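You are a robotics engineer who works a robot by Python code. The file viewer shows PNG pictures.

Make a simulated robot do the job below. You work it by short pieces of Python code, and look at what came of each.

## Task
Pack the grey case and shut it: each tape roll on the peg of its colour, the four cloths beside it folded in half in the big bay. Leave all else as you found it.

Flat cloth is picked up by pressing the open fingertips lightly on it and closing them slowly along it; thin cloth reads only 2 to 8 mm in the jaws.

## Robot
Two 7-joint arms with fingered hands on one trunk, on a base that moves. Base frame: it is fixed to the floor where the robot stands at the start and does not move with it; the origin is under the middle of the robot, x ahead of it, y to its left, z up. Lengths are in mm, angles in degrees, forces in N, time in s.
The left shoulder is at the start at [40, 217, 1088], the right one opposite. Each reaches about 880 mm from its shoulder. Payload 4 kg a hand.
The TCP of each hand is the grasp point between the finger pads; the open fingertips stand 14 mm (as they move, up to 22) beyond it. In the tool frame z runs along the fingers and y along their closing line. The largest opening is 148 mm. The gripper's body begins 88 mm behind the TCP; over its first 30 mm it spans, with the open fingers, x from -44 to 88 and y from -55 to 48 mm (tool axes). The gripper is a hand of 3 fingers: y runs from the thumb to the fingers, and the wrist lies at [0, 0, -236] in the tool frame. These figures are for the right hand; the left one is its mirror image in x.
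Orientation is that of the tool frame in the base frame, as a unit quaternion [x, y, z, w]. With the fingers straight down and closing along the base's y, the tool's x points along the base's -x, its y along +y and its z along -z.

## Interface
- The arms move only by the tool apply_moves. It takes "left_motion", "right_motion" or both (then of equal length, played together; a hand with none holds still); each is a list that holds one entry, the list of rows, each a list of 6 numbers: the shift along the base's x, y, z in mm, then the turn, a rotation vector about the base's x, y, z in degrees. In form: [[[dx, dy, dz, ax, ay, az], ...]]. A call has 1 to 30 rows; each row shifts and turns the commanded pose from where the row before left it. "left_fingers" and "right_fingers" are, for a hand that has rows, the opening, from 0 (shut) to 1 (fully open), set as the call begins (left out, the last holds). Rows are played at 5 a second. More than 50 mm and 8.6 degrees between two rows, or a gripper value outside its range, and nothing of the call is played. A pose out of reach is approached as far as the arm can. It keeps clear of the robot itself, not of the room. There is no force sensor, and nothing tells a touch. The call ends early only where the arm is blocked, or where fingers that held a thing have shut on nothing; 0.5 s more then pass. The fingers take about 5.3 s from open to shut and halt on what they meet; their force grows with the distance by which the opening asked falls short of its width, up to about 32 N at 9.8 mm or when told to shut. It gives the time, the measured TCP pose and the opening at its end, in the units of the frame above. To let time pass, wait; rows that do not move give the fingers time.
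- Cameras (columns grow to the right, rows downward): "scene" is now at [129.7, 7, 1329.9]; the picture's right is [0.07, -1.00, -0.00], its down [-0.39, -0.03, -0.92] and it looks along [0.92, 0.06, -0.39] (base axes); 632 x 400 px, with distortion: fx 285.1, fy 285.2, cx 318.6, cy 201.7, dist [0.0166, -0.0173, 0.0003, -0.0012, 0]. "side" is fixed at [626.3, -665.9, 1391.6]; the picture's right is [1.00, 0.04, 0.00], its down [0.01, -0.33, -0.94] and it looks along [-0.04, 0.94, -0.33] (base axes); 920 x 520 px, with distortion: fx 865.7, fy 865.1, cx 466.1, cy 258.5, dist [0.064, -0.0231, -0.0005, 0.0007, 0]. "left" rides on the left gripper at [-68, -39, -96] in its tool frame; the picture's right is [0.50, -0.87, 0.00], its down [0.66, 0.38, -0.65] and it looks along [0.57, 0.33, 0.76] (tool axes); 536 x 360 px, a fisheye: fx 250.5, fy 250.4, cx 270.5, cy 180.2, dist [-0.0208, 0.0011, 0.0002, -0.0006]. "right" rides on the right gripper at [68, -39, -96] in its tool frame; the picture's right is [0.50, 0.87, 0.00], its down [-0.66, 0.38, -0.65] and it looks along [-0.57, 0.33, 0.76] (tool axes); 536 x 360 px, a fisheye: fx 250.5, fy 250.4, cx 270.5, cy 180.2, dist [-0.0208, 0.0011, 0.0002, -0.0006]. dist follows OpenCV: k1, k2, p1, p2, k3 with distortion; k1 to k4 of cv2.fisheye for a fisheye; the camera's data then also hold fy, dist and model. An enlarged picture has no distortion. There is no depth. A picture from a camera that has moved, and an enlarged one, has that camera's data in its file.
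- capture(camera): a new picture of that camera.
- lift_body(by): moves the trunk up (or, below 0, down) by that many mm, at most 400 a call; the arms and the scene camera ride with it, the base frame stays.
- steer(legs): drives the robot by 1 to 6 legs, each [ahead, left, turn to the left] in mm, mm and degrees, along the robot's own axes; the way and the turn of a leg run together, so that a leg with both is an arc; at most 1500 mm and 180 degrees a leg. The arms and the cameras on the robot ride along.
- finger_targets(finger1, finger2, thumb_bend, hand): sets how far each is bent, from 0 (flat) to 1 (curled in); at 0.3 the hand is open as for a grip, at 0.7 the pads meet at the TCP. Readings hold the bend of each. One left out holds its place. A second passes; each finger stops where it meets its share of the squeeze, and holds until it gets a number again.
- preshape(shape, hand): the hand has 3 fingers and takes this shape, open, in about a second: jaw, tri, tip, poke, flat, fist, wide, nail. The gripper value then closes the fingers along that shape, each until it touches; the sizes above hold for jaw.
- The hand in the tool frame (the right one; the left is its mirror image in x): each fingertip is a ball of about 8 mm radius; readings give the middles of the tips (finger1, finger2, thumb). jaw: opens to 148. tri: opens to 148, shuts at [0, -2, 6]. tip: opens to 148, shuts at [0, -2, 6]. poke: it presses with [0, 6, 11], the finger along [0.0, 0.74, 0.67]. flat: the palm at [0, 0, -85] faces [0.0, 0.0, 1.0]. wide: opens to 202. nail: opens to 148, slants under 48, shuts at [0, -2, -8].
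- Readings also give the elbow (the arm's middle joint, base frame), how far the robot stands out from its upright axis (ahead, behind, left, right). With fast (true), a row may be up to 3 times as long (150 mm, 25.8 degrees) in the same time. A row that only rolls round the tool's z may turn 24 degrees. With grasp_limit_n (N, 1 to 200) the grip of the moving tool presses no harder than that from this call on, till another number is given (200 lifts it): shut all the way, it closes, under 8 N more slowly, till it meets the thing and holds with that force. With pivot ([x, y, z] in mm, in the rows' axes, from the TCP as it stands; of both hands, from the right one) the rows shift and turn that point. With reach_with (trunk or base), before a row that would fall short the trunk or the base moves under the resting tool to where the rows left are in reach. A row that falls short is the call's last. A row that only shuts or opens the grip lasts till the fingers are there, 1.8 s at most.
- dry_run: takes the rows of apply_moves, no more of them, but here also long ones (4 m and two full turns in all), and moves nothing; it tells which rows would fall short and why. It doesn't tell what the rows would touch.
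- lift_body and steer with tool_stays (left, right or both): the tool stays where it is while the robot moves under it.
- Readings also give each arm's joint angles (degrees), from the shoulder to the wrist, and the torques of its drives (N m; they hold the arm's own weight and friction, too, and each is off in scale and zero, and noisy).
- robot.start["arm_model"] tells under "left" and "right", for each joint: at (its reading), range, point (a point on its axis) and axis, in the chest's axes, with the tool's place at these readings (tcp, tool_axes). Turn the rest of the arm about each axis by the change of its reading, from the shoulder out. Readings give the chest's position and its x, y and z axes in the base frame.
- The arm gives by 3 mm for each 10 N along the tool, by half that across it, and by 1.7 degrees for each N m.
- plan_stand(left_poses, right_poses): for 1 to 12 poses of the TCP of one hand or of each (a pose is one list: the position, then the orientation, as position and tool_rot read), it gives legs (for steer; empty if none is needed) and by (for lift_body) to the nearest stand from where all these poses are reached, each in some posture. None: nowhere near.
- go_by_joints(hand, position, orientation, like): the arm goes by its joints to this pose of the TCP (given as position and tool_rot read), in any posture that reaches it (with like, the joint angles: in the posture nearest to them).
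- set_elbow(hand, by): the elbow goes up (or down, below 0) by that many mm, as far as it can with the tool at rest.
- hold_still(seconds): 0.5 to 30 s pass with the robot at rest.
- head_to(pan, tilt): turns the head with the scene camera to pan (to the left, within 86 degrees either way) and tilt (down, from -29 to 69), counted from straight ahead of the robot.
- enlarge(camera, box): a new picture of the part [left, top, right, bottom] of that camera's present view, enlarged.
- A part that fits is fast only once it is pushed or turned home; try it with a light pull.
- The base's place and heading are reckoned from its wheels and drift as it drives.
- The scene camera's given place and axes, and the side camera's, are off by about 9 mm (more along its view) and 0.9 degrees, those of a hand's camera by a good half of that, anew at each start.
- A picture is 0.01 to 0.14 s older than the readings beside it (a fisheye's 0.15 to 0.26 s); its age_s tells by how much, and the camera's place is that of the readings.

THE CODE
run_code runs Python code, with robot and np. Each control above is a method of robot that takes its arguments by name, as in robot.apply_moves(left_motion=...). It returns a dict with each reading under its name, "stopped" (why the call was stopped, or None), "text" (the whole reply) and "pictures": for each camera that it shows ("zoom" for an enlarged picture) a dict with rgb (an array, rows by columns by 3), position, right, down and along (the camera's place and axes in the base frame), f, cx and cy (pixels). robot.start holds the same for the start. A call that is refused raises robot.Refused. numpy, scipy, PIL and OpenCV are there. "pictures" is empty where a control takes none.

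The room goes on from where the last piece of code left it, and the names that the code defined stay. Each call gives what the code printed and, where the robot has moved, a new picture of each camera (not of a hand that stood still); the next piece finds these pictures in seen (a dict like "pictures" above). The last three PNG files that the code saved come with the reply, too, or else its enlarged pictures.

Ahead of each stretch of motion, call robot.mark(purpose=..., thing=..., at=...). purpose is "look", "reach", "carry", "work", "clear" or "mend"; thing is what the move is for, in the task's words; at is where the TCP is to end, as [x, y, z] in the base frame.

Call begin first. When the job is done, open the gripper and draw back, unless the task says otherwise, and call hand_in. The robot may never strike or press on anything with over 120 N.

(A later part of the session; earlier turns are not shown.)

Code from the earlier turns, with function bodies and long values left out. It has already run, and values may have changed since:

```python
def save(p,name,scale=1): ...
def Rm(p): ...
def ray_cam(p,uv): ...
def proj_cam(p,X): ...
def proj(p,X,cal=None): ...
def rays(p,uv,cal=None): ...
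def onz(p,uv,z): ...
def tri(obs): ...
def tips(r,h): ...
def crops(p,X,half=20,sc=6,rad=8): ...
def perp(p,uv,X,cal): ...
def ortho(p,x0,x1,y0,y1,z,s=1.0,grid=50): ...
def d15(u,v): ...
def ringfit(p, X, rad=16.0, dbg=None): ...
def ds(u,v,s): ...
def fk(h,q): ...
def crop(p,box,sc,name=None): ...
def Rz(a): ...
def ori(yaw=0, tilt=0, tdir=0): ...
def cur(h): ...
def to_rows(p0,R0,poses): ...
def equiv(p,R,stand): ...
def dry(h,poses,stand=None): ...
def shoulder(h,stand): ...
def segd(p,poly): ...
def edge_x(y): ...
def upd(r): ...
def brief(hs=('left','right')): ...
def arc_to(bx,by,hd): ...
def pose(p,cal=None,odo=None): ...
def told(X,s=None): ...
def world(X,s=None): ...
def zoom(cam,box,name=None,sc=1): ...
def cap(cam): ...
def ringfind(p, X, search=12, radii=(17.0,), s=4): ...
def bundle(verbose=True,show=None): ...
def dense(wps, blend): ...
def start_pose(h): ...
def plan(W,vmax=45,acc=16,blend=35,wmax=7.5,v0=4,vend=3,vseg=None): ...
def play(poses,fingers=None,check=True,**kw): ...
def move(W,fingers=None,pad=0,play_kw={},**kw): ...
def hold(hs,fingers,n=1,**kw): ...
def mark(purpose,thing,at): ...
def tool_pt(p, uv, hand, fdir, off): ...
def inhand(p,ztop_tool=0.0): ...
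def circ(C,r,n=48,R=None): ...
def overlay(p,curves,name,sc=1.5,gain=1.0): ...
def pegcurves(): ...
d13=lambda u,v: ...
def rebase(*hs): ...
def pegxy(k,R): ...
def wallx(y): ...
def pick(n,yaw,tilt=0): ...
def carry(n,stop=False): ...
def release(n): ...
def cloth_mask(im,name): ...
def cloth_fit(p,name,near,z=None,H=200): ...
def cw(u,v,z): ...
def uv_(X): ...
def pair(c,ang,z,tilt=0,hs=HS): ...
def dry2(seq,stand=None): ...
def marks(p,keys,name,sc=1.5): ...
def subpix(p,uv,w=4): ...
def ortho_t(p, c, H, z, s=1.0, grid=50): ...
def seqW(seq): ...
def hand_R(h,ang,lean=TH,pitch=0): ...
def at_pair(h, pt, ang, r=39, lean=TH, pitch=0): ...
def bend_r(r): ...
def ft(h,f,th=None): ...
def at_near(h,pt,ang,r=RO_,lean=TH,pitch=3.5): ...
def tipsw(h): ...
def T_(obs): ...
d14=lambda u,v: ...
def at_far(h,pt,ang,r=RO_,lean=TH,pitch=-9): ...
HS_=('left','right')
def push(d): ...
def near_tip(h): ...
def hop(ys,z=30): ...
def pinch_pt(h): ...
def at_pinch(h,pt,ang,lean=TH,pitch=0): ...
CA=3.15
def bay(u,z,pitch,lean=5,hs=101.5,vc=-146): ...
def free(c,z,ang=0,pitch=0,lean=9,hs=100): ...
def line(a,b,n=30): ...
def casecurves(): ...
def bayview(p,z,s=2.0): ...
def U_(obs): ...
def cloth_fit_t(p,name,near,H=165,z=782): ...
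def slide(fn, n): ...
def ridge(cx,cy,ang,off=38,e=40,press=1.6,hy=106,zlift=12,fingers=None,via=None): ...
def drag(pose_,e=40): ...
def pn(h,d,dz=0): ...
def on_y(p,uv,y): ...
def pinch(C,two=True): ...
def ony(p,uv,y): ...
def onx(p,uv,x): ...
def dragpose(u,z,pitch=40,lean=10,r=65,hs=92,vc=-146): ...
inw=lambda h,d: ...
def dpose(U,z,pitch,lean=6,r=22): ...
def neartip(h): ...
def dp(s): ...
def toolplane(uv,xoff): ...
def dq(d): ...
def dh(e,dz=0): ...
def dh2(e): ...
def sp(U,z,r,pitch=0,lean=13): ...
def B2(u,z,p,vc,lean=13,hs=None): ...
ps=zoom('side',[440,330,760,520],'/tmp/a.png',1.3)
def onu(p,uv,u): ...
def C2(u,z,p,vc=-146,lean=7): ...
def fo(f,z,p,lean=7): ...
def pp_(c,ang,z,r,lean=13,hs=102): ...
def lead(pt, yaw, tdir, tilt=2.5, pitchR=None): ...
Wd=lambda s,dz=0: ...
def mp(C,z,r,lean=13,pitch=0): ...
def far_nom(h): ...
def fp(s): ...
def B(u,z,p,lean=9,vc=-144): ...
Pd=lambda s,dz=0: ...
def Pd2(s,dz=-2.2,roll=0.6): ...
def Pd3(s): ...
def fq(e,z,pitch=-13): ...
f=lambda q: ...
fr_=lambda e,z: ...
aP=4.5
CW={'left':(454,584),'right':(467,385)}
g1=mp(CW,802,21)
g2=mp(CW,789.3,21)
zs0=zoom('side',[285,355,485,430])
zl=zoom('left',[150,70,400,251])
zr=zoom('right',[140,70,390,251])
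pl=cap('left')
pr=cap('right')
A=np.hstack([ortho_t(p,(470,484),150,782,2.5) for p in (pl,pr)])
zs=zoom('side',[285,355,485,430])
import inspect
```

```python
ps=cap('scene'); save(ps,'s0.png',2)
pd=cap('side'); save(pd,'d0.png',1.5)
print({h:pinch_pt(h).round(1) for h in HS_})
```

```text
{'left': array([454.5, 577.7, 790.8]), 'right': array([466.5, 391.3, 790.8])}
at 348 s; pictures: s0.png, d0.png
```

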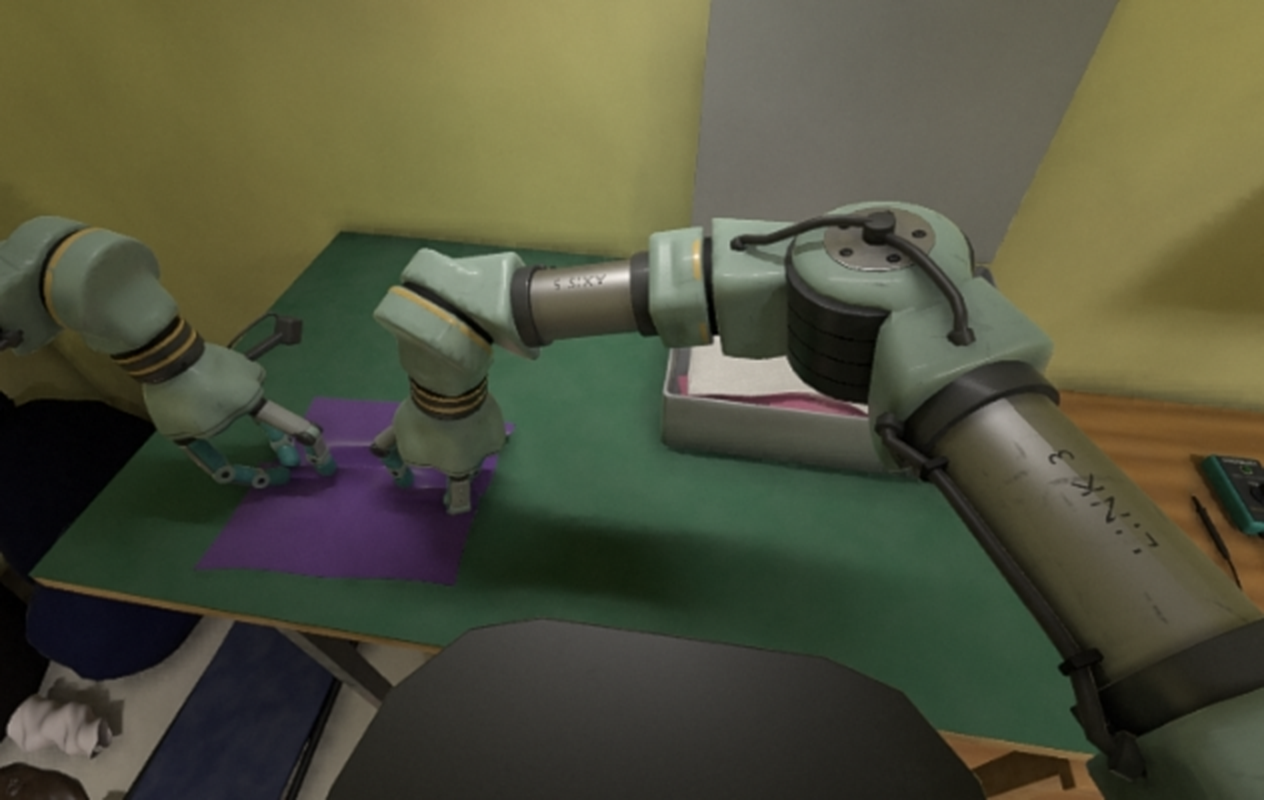

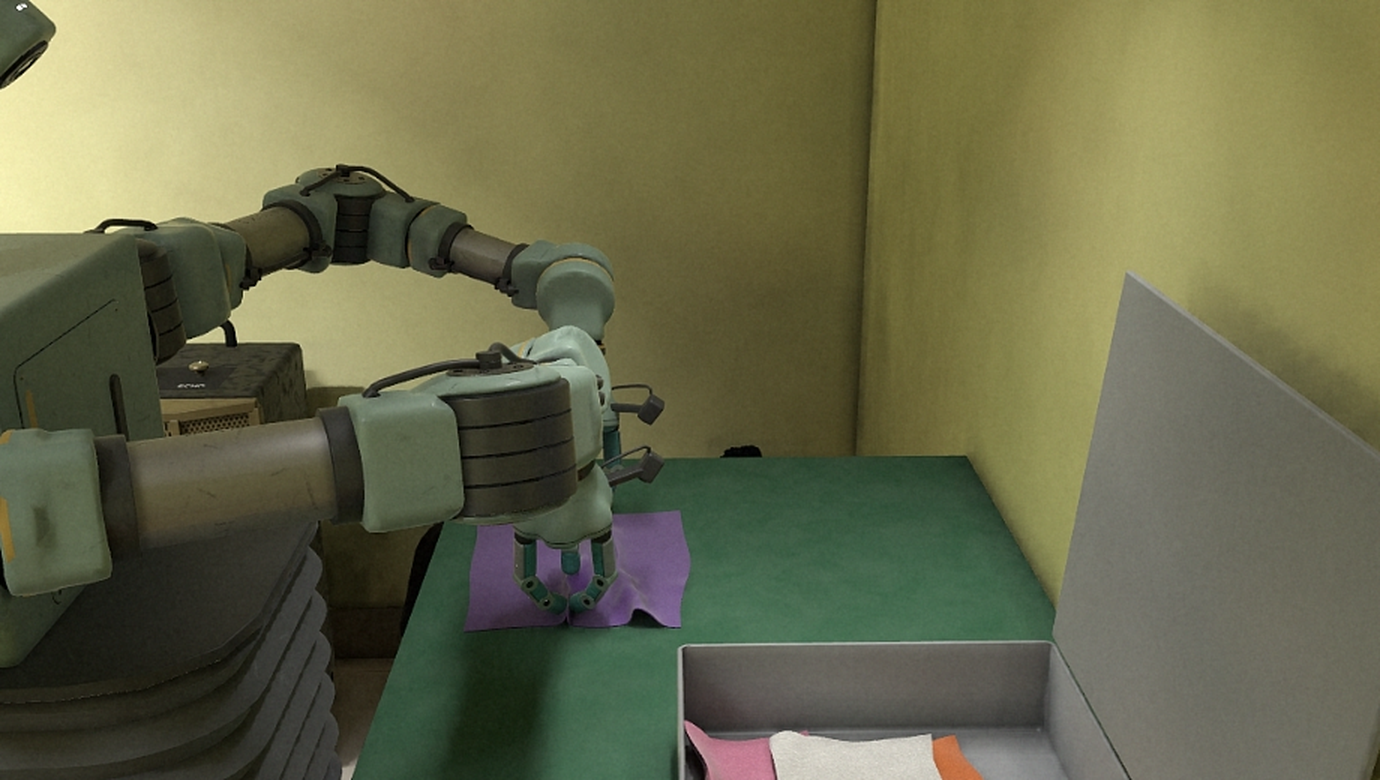

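```python
rebase(*HS_)
PL,PR=pinch_pt('left'),pinch_pt('right')
c0=(PL+PR)/2; hs0=np.linalg.norm((PL-PR)[:2])/2
print(c0,hs0)
seq=[free(c0,830,3.6,0,13,hs0+3),free((c0[0]+20,c0[1]-25),945,3,0,11,hs0+4.5)]
mark('carry','purple cloth',seq[-1]['right'][0])
r=move(seqW(seq),vseg=[14,25],acc=8)
brief()
z1=zoom('side',[280,230,520,440],'z1.png')
z2=zoom('scene',[90,130,330,300],'z2.png')
```

```text
[460.7   484.55  790.554] 93.46388600830745
 left: 10 rows, at [475.5 554.6 952. ], off [-0.2 -0.   0.3], 0.2 deg, w 35.6, t 350.7
 right: 10 rows, at [485.9 365.1 952. ], off [0.2 0.6 0.3], 0.2 deg, w 35.8, t 350.7
left [475.5 554.6 952. ] z [ 0.009 -0.189 -0.982] yaw 3.2 w 35.6 elbow [209.0, 688.0, 1141.0] q [114.8, 71.9, -103.3, 102.2, -108.7, 114.0, -97.7]
right [485.9 365.1 952. ] z [-0.011  0.189 -0.982] yaw -176.9 w 35.8 elbow [464.0, 38.0, 1192.0] q [107.5, -11.8, -93.9, 76.7, -98.1, 90.3, -28.0]
t 350.7 base [79.2, 122.2, 4.5] chest [84.9, 125.4, 1087.4]
at 351 s; pictures: scene, right, left, side, z1.png, z2.png
```

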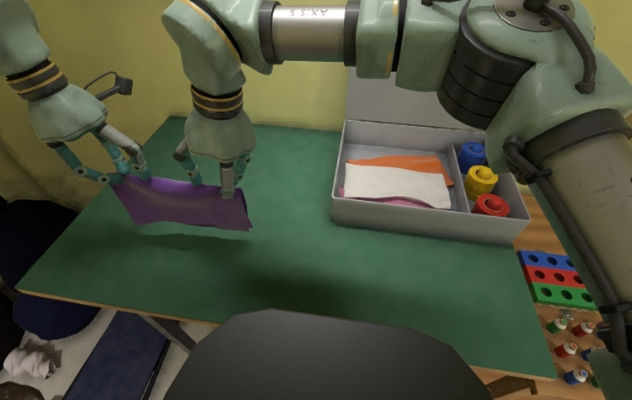

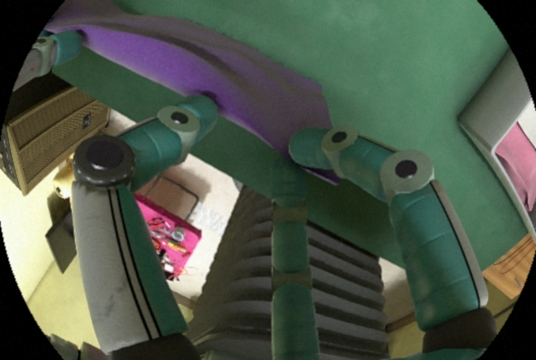

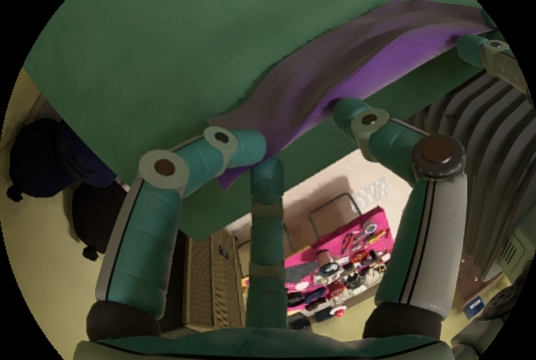

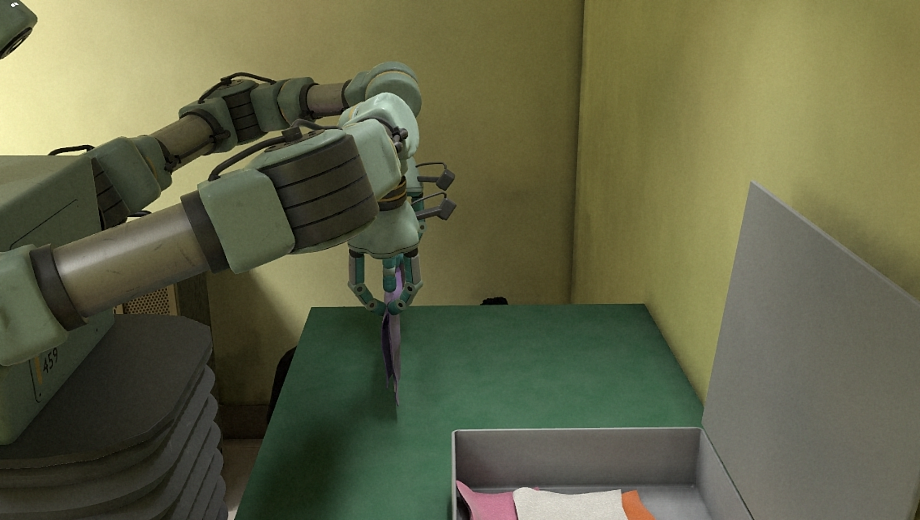

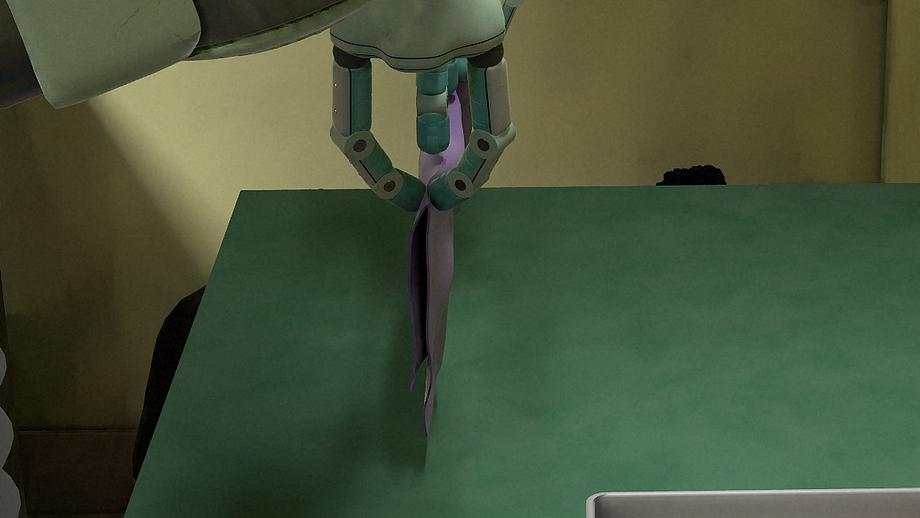

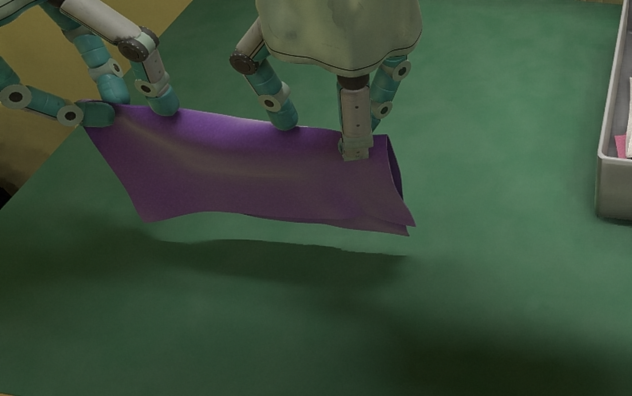

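```python
print('near R',T_([(z1,(412,391)),(z2,(415,226))]))
print('far R',T_([(z1,(428,437)),(z2,(409,236))]))
print('top R',T_([(z1,(428,186)),(z2,(387,135))]))
z3=zoom('side',[350,280,440,420],'z3.png')
z4=zoom('scene',[110,165,260,245],'z4.png',1.6)
print({h:pinch_pt(h).round(1) for h in HS_})
pl=cap('left'); save(pl,'pl.png',2)
```

```text
near R (array([484.3, 331.6, 846.5]), array([2.2, 2.2]))
far R (array([492.2, 345. , 813.7]), array([4.8, 4.8]))
top R (array([490.6, 338. , 954.9]), array([4.9, 4.9]))
{'left': array([475.6, 557.4, 945. ]), 'right': array([485.8, 361.7, 945. ])}
at 354 s; pictures: z3.png, z4.png, pl.png
```

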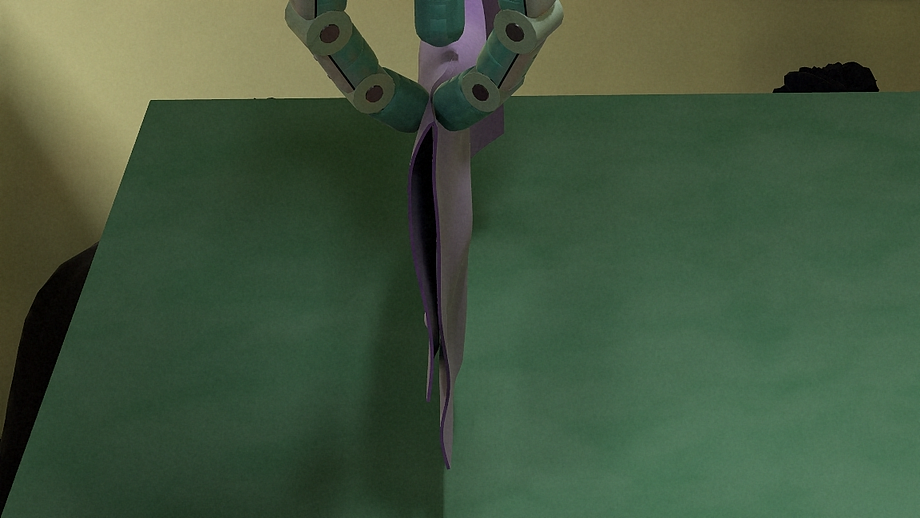

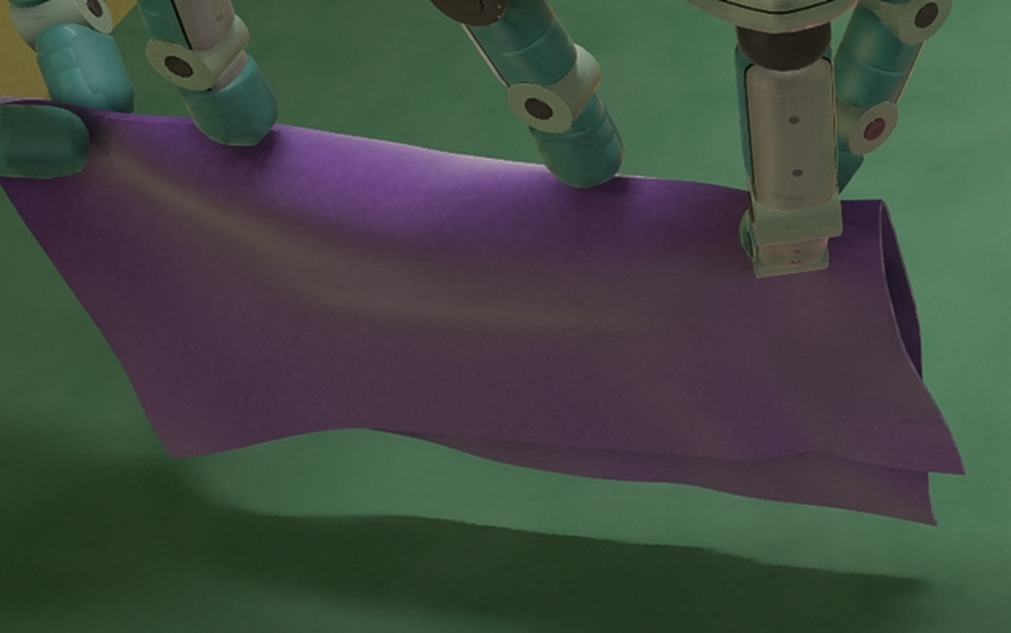

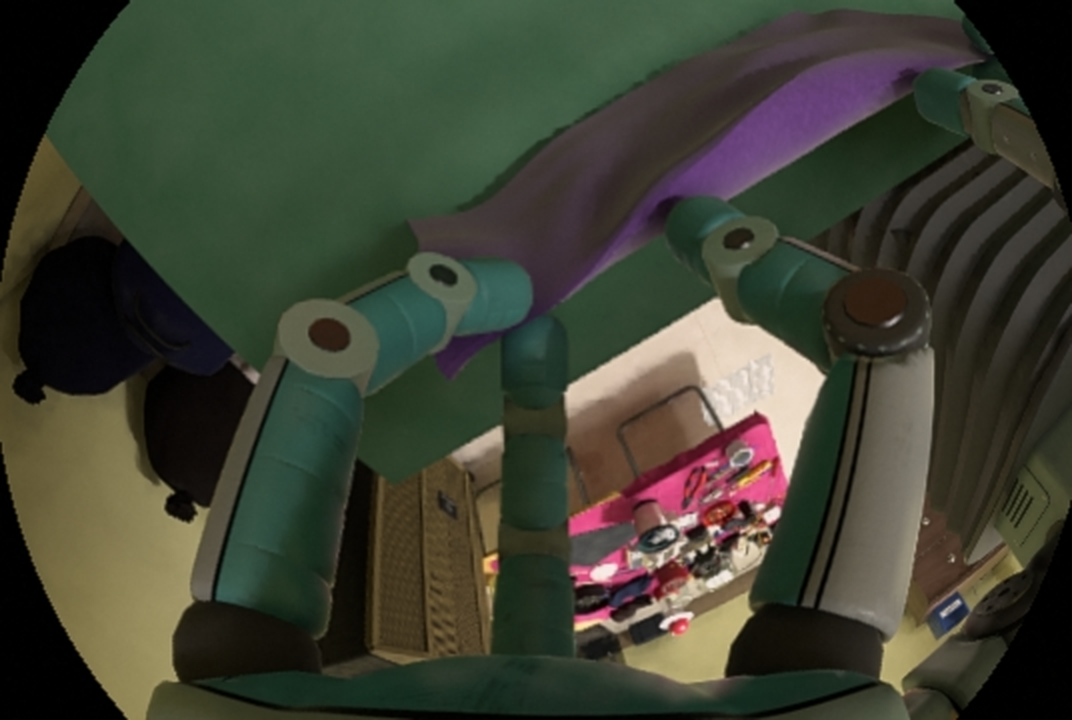

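```python
pr=cap('right'); save(pr,'pr.png',2)
print('far L',T_([(z3,(504,133)),(pl,(205,111))]))
print('near L on y',[ony(z4,(175/1.6,457/1.6),y).round(1) for y in (570,580,590)])
print('near R',T_([(z3,(429,401)),(z4,(964/1.6,473/1.6))]))
print('far R',T_([(z3,(448,469)),(z4,(936/1.6,524/1.6))]))
print('top R',T_([(z3,(433,88)),(z4,(882/1.6,200/1.6))]))
print('near R y',[ony(z3,(429,401),y).round(1) for y in (330,335,340)],'far R y',[ony(z3,(448,469),y).round(1) for y in (335,340,345)])
z5=zoom('scene',[325,115,485,235],'z5.png',1.8)
z6=zoom('side',[440,415,720,520],'z6.png',1.3)
```

```text
far L (array([489. , 592.1, 834.7]), array([5.7, 5.7]))
near L on y [array([453.9, 570.5, 826.3]), array([460. , 580.4, 815.6]), array([466.1, 590.2, 804.9])]
near R (array([489. , 335.2, 841.7]), array([1.2, 1.2]))
far R (array([493.2, 352. , 805.2]), array([1., 1.]))
top R (array([490.8, 338.2, 956.3]), array([5.7, 5.7]))
near R y [array([490.5, 329.8, 845.7]), array([489.9, 334.8, 843. ]), array([489.3, 339.8, 840.3])] far R y [array([495.9, 334.7, 815.9]), array([495.4, 339.7, 813.1]), array([494.8, 344.7, 810.2])]
at 354 s; pictures: pr.png, z5.png, z6.png
```

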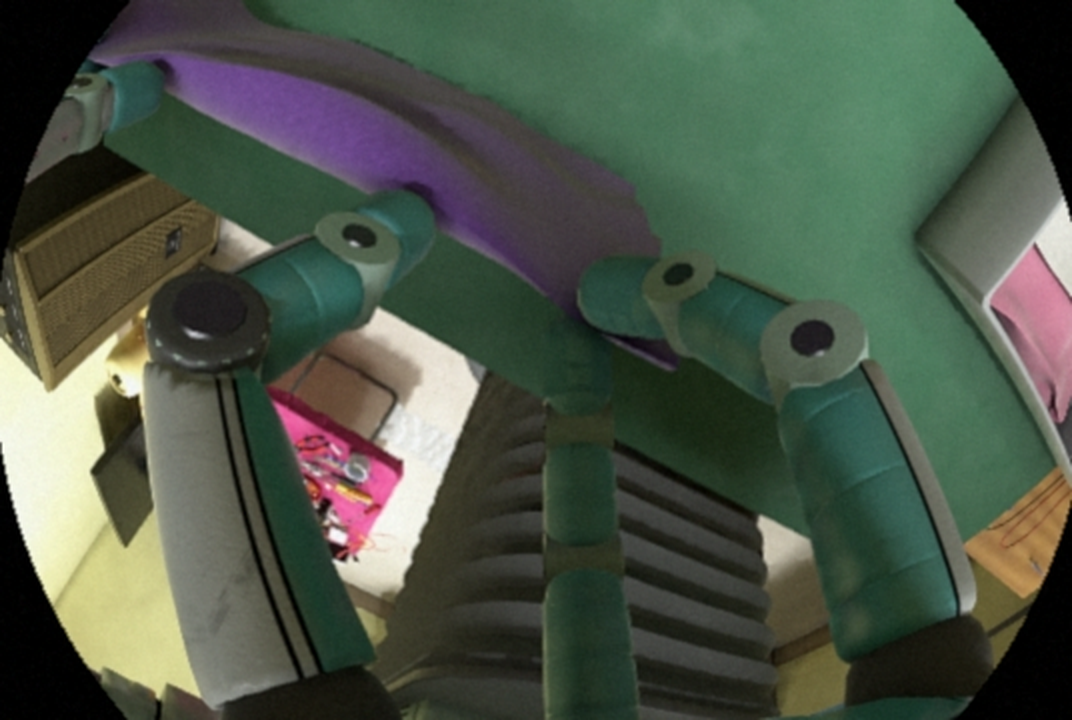

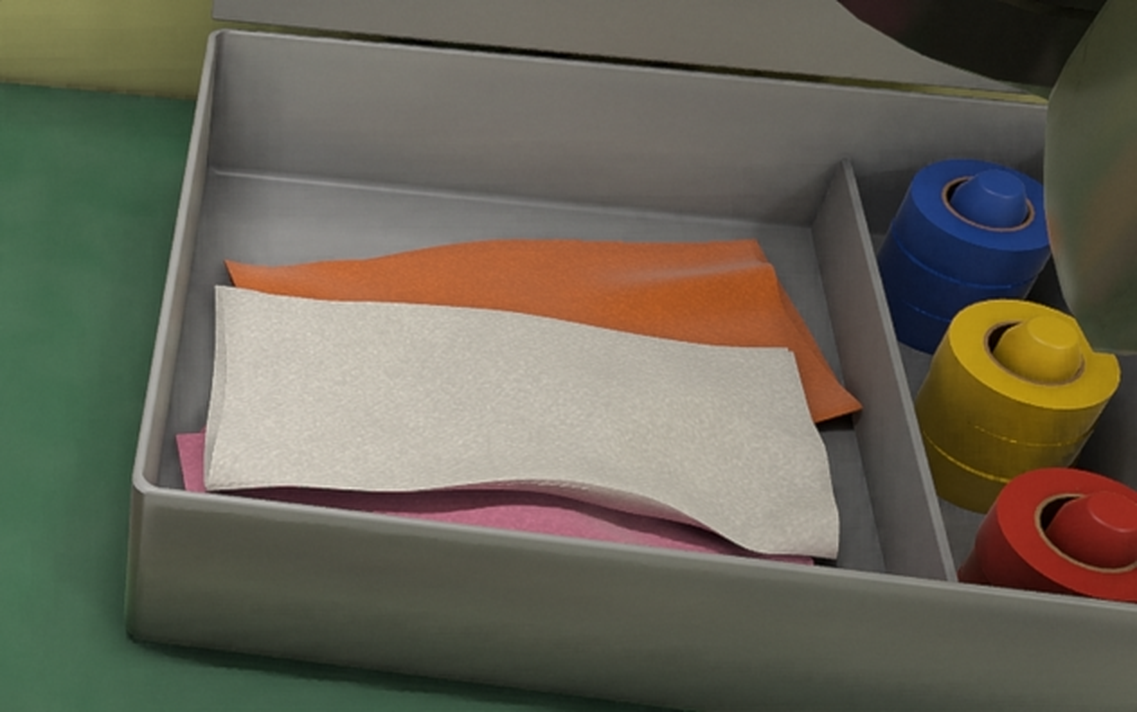

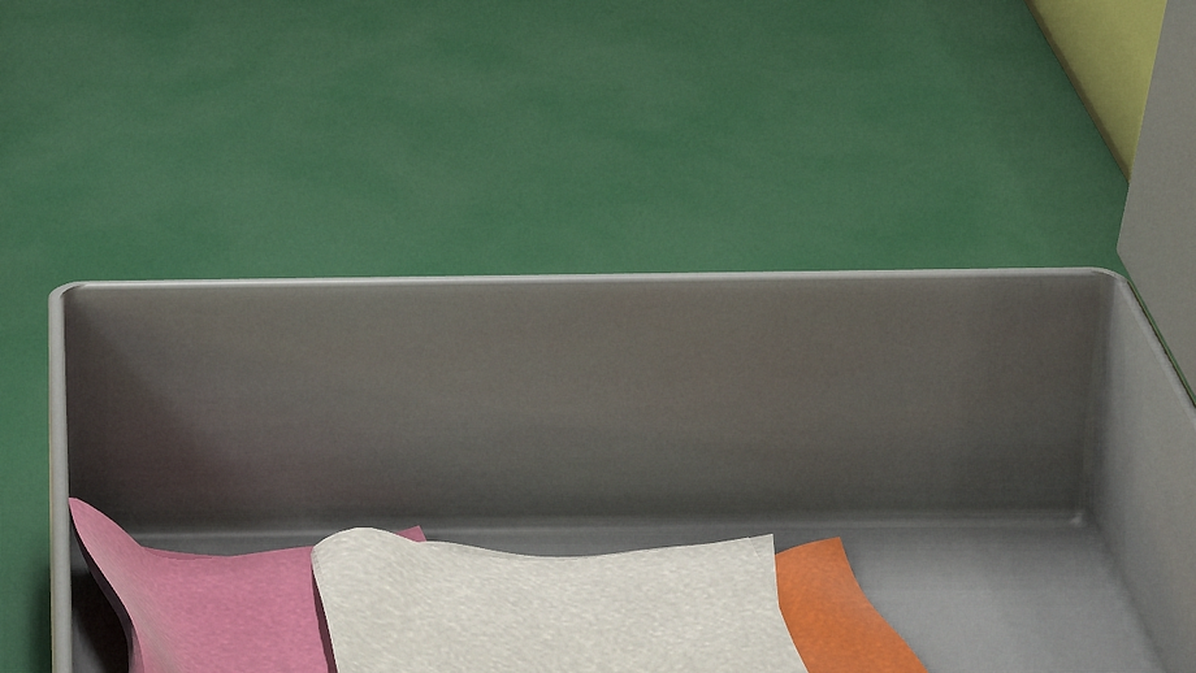

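```python
def PB(uR,zR,uL,zL,vc,pitch,lean=9,sep=195.8):
    dv=np.sqrt(sep**2-(uL-uR)**2-(zL-zR)**2)/2
    a=CA-np.degrees(np.arctan2(uL-uR,2*dv))
    return {'left':at_pinch('left',cw(uL,vc+dv,zL),a,lean,pitch),'right':at_pinch('right',cw(uR,vc-dv,zR),a,lean,pitch)}
hsP=hs0+4.5
S1=[free((505,295),1008,3,3,10,hsP),PB(72,1012,66,1022,-160,10),PB(88,952,80,968,-162,12),PB(116,924,104,942,-160,12)]
S2=[PB(102,906,98,928,-150,12)]
S3=[PB(128,885,126,906,-150,14),PB(170,846,172,862,-150,16),PB(196,822,206,824,-150,17)]
print(dry2(S1+S2+S3+[PB(196,880,206,880,-150,15)]))
print('white left edge',[uv_(ony(z6,(a/1.3,b/1.3),cw(100,-15,0)[1])).round(0) for a,b in [(313,552),(360,527),(450,543),(560,556),(680,545),(772,535)]])
save(bayview(z5,801),'bv.png',1.3)
```

```text
every row is in reach
white left edge [array([ 70., -16., 792.]), array([ 82., -17., 800.]), array([106., -19., 796.]), array([136., -21., 792.]), array([168., -24., 797.]), array([192., -25., 801.])]
at 354 s; pictures: scene, side, bv.png
```

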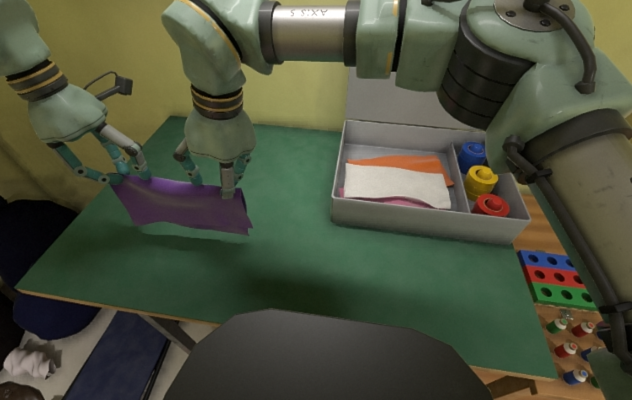

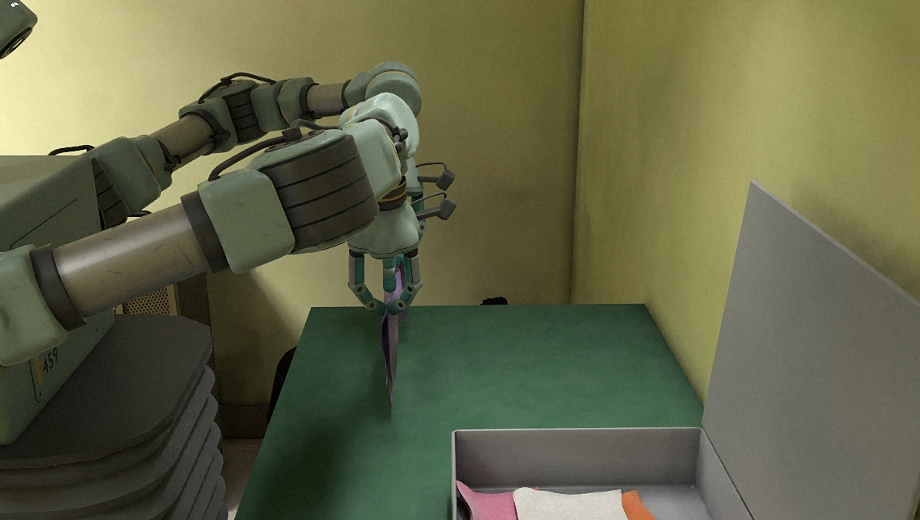

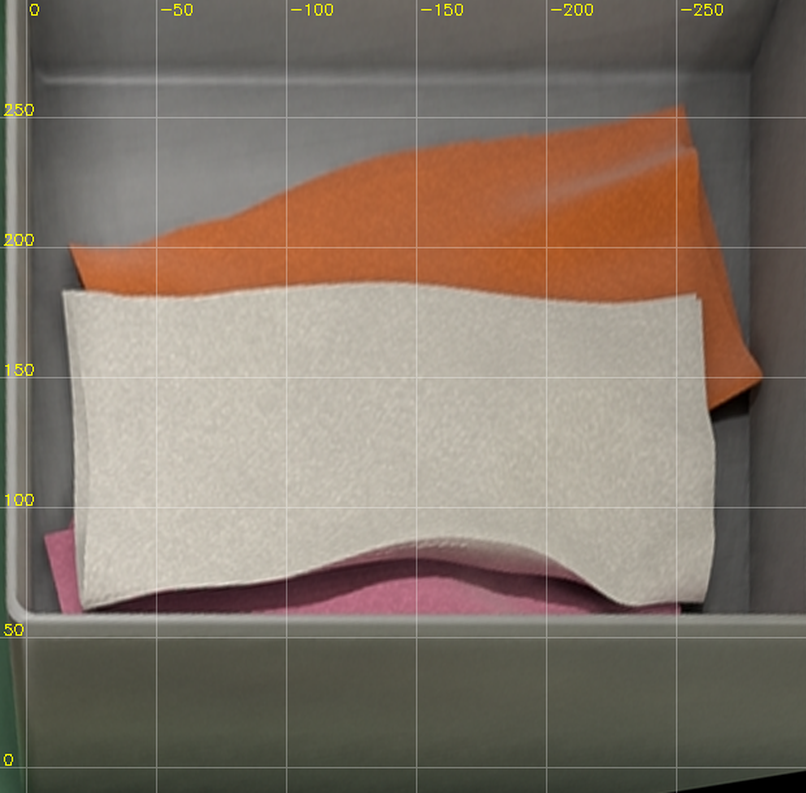

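```python
S1=[free((505,295),1008,3,3,10,hsP),PB(80,1012,74,1022,-158,11),PB(98,952,88,968,-160,13),PB(126,923,112,941,-158,13)]
S2=[PB(112,905,108,927,-148,13)]
S3=[PB(138,885,136,906,-148,16),PB(180,846,182,862,-148,18),PB(206,822,216,824,-148,19)]
print(dry2(S1+S2+S3+[PB(204,885,212,885,-148,17)]))
mark('carry','purple cloth',S3[-1]['right'][0])
r=move(seqW(S1),vmax=34,acc=6,vseg=[34,30,18,9],blend=[40,30,12],v0=3,vend=2)
brief()
z1=zoom('scene',[320,60,500,240],'z1.png',2)
```

```text
every row is in reach
 left: 27 rows, at [694.3 138.6 946.9], off [-0.3  0.1 -0.5], 0.2 deg, w 35.6, t 360.3
 right: 27 rows, at [719.  -48.4 929.7], off [0.5 0.5 0.3], 0.2 deg, w 35.8, t 360.3
left [694.3 138.6 946.9] z [ 0.241 -0.124 -0.963] yaw 5.4 w 35.6 elbow [459.0, 388.0, 1167.0] q [102.8, 7.8, -95.5, 70.5, -112.6, 92.2, -52.3]
right [719.  -48.4 929.7] z [ 0.201  0.187 -0.962] yaw -170.7 w 35.8 elbow [449.0, -269.0, 1161.0] q [105.0, 37.9, -102.9, 80.3, -103.7, 86.0, -77.7]
t 360.3 base [79.2, 122.2, 4.5] chest [86.6, 121.4, 1087.4]
at 360 s; pictures: scene, right, left, side, z1.png
```

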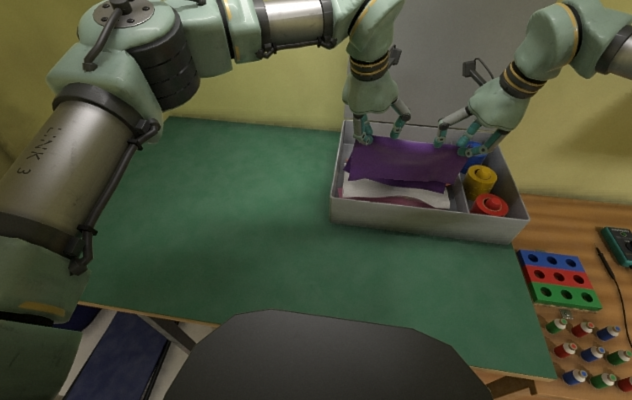

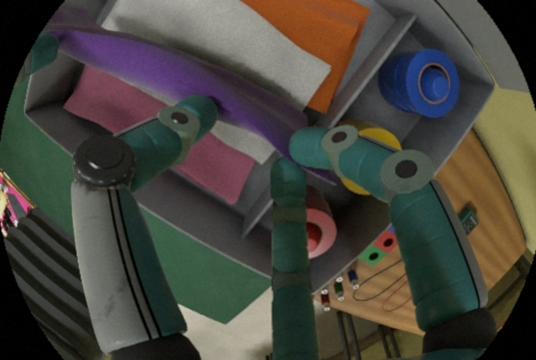

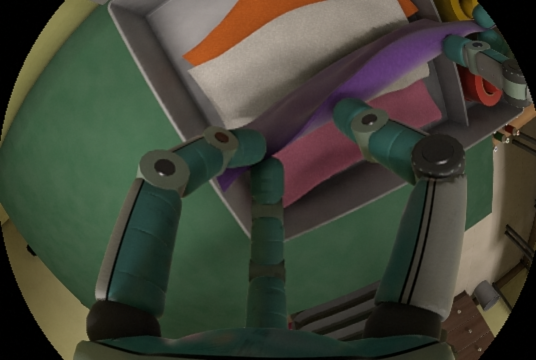

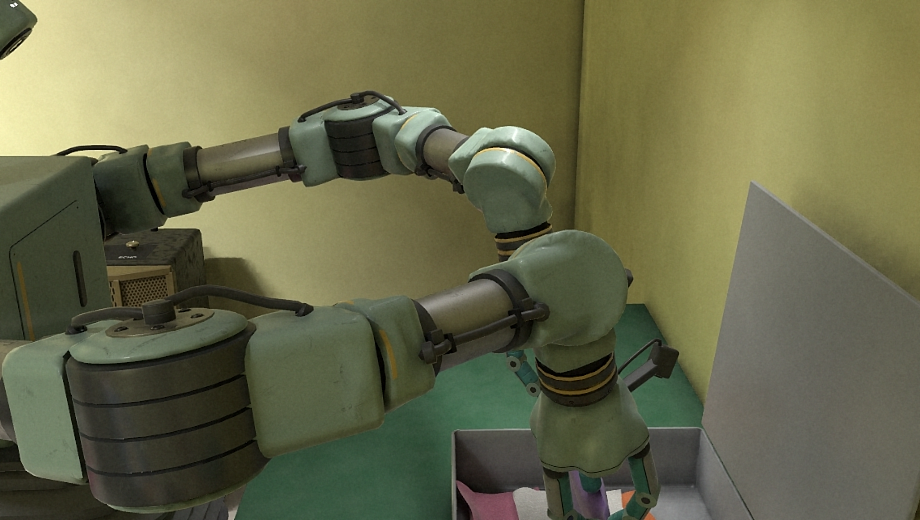

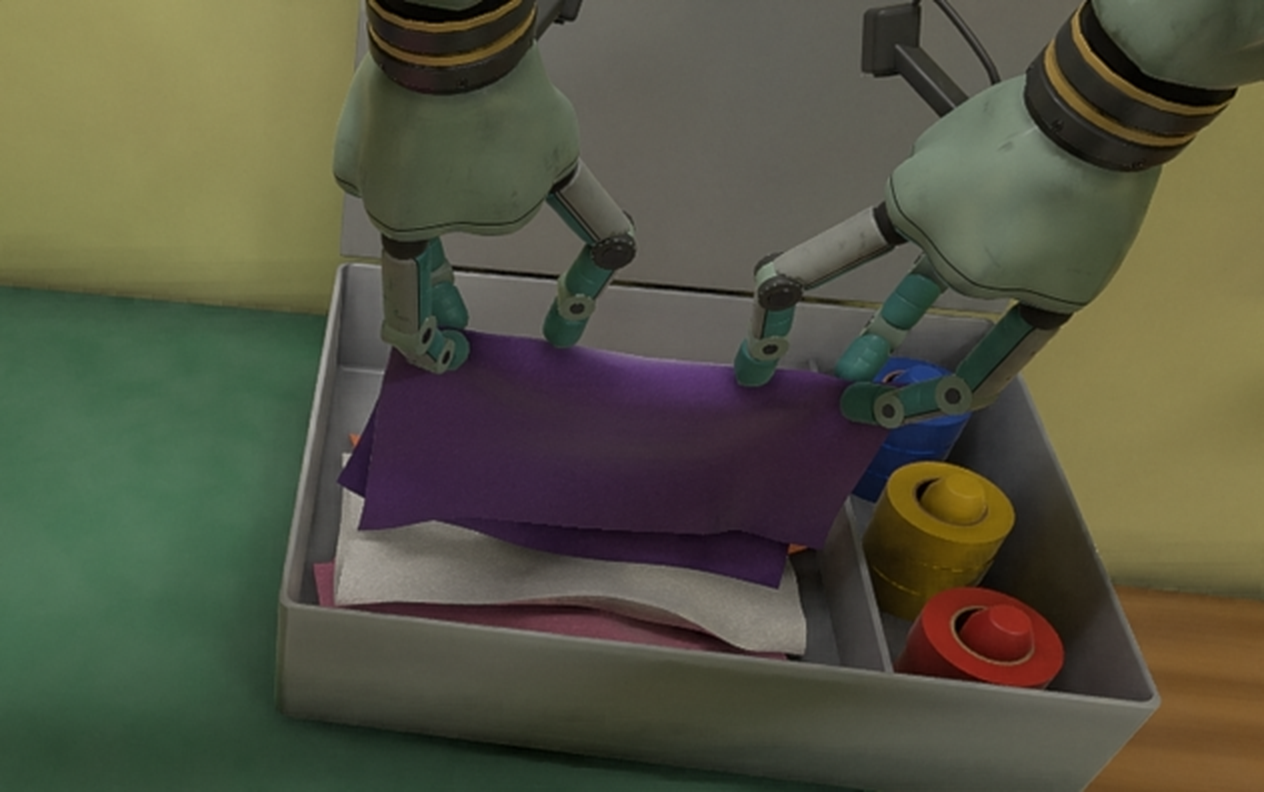

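```python
def onzc(p,uv,z): return uv_(told(onz(p,uv,z))).round(0)
for n,uv,zs in [('farR',(780,588),(795,800,805)),('nearR',(822,549),(815,820,825)),('nearL',(358,530),(810,815,820)),('farL',(338,482),(825,830,835)),('far mid',(600,559),(803,808,813)),('near mid',(600,528),(812,817,822))]:
    print(n,[onzc(z1,(uv[0]/2,uv[1]/2),z) for z in zs])
print({h:uv_(pinch_pt(h)).round(0) for h in HS_})
z2=zoom('scene',[335,130,475,215],'z2.png',2)
z3=zoom('side',[500,440,680,520],'z3.png')
```

```text
farR [array([ 116., -258.,  795.]), array([ 111., -256.,  800.]), array([ 106., -253.,  805.])]
nearR [array([ 129., -275.,  815.]), array([ 123., -272.,  820.]), array([ 118., -270.,  825.])]
nearL [array([109., -29., 810.]), array([104., -29., 815.]), array([ 99., -29., 820.])]
farL [array([130., -15., 825.]), array([124., -15., 830.]), array([119., -16., 835.])]
far mid [array([ 115., -161.,  803.]), array([ 110., -159.,  808.]), array([ 104., -158.,  813.])]
near mid [array([ 130., -159.,  812.]), array([ 124., -158.,  817.]), array([ 119., -157.,  822.])]
{'left': array([112., -61., 941.]), 'right': array([ 126., -255.,  923.])}
at 360 s; pictures: z2.png, z3.png
```

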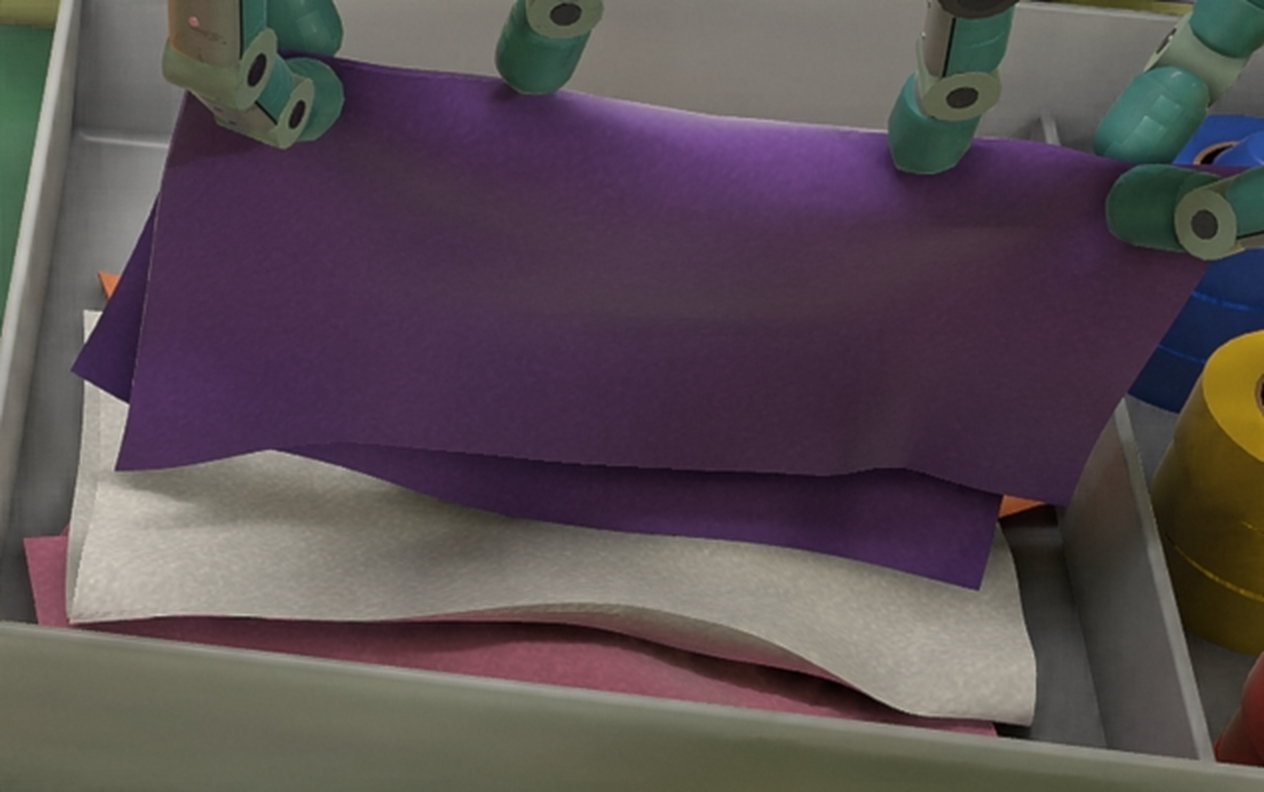

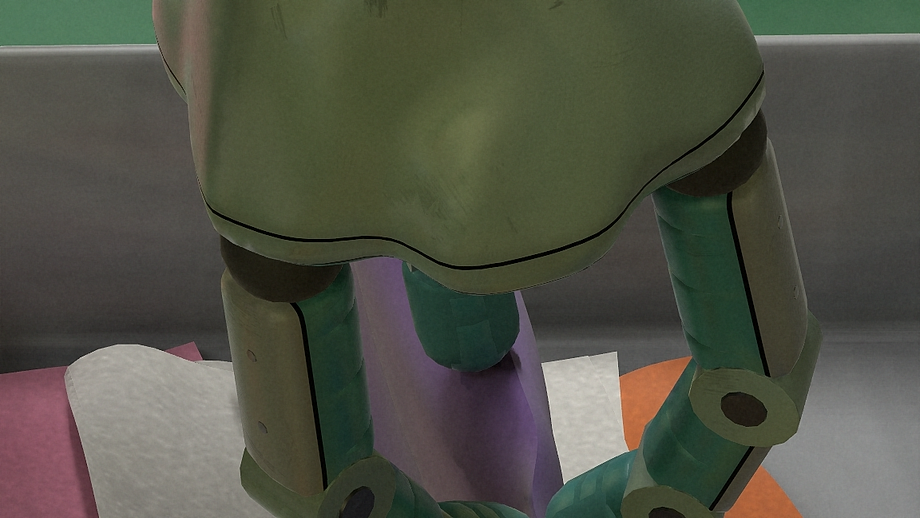

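```python
S2=[PB(108,917,95,935,-152,13),PB(113,903,100,920,-149,13),PB(126,891,109,905,-149,14)]
S3=[PB(150,870,141,881,-149,16),PB(188,838,190,846,-149,18),PB(206,821,218,822,-149,20)]
print(dry2(S2+S3+[PB(204,885,212,885,-149,18)]))
r=move(seqW(S2),vmax=7,acc=3,blend=[6,6],v0=2,vend=2)
z2=zoom('scene',[335,130,475,215],'z2.png',2)
```

```text
every row is in reach
 left: 9 rows, at [690.3 147.6 911.4], off [-0.7  0.3  0. ], 0.2 deg, w 35.6, t 362.6
 right: 9 rows, at [717.8 -39.3 897.6], off [-0.   0.7  0.2], 0.2 deg, w 35.8, t 362.6
at 363 s; pictures: scene, right, left, side, z2.png
```

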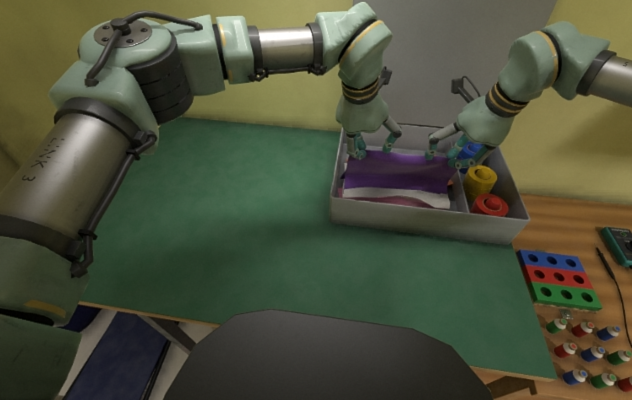

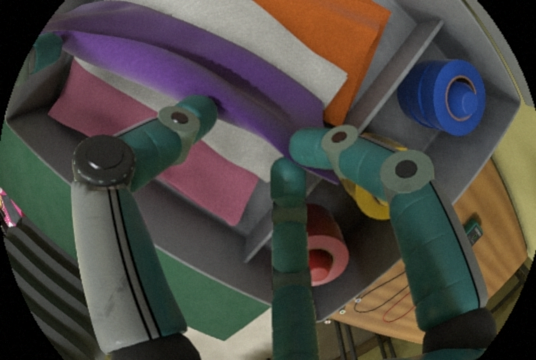

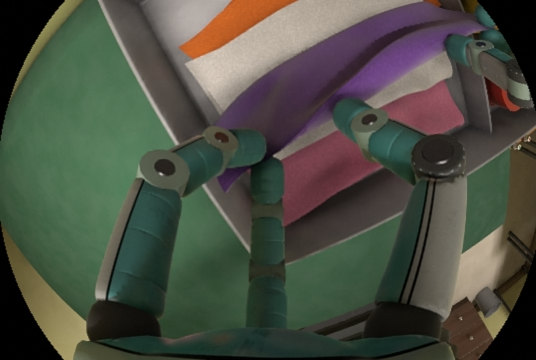

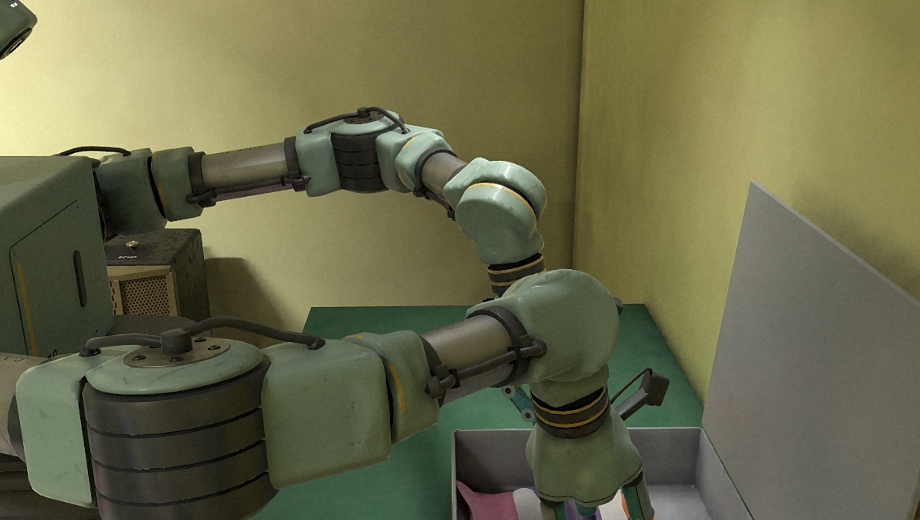

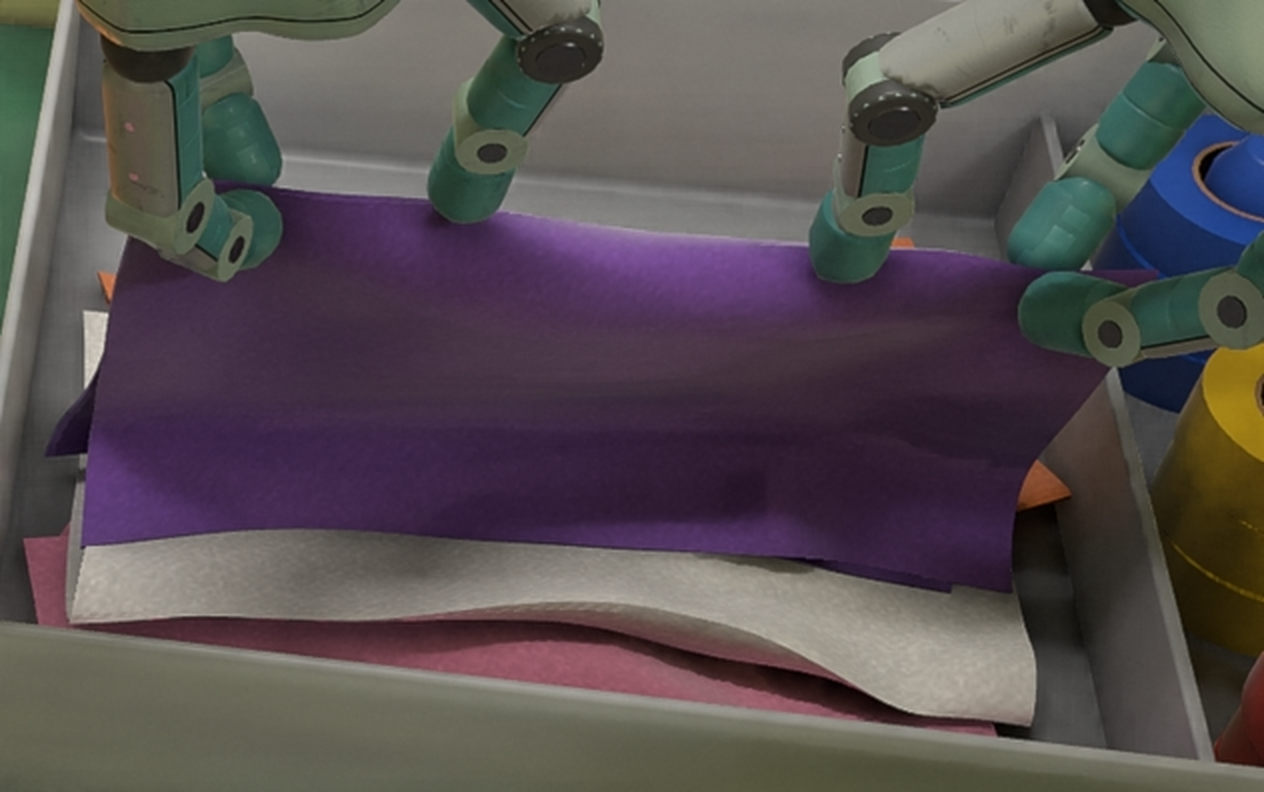

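```python
for n,uv,zs in [('farR',(951,592),(795,800)),('nearR',(1010,592),(797,802)),('nearL',(82,547),(797,802)),('farL',(45,457),(792,797,802)),('near mid',(600,545),(805,810))]:
    print(n,[onzc(z2,(uv[0]/2,uv[1]/2),z) for z in zs])
pl=cap('left'); save(pl,'pl.png',2)
```

```text
farR [array([ 113., -250.,  795.]), array([ 108., -247.,  800.])]
nearR [array([ 114., -264.,  797.]), array([ 108., -262.,  802.])]
nearL [array([ 92., -23., 797.]), array([ 87., -23., 802.])]
farL [array([130.,  -9., 792.]), array([125.,  -9., 797.]), array([119., -10., 802.])]
near mid [array([ 106., -157.,  805.]), array([ 101., -155.,  810.])]
at 363 s; pictures: pl.png
```

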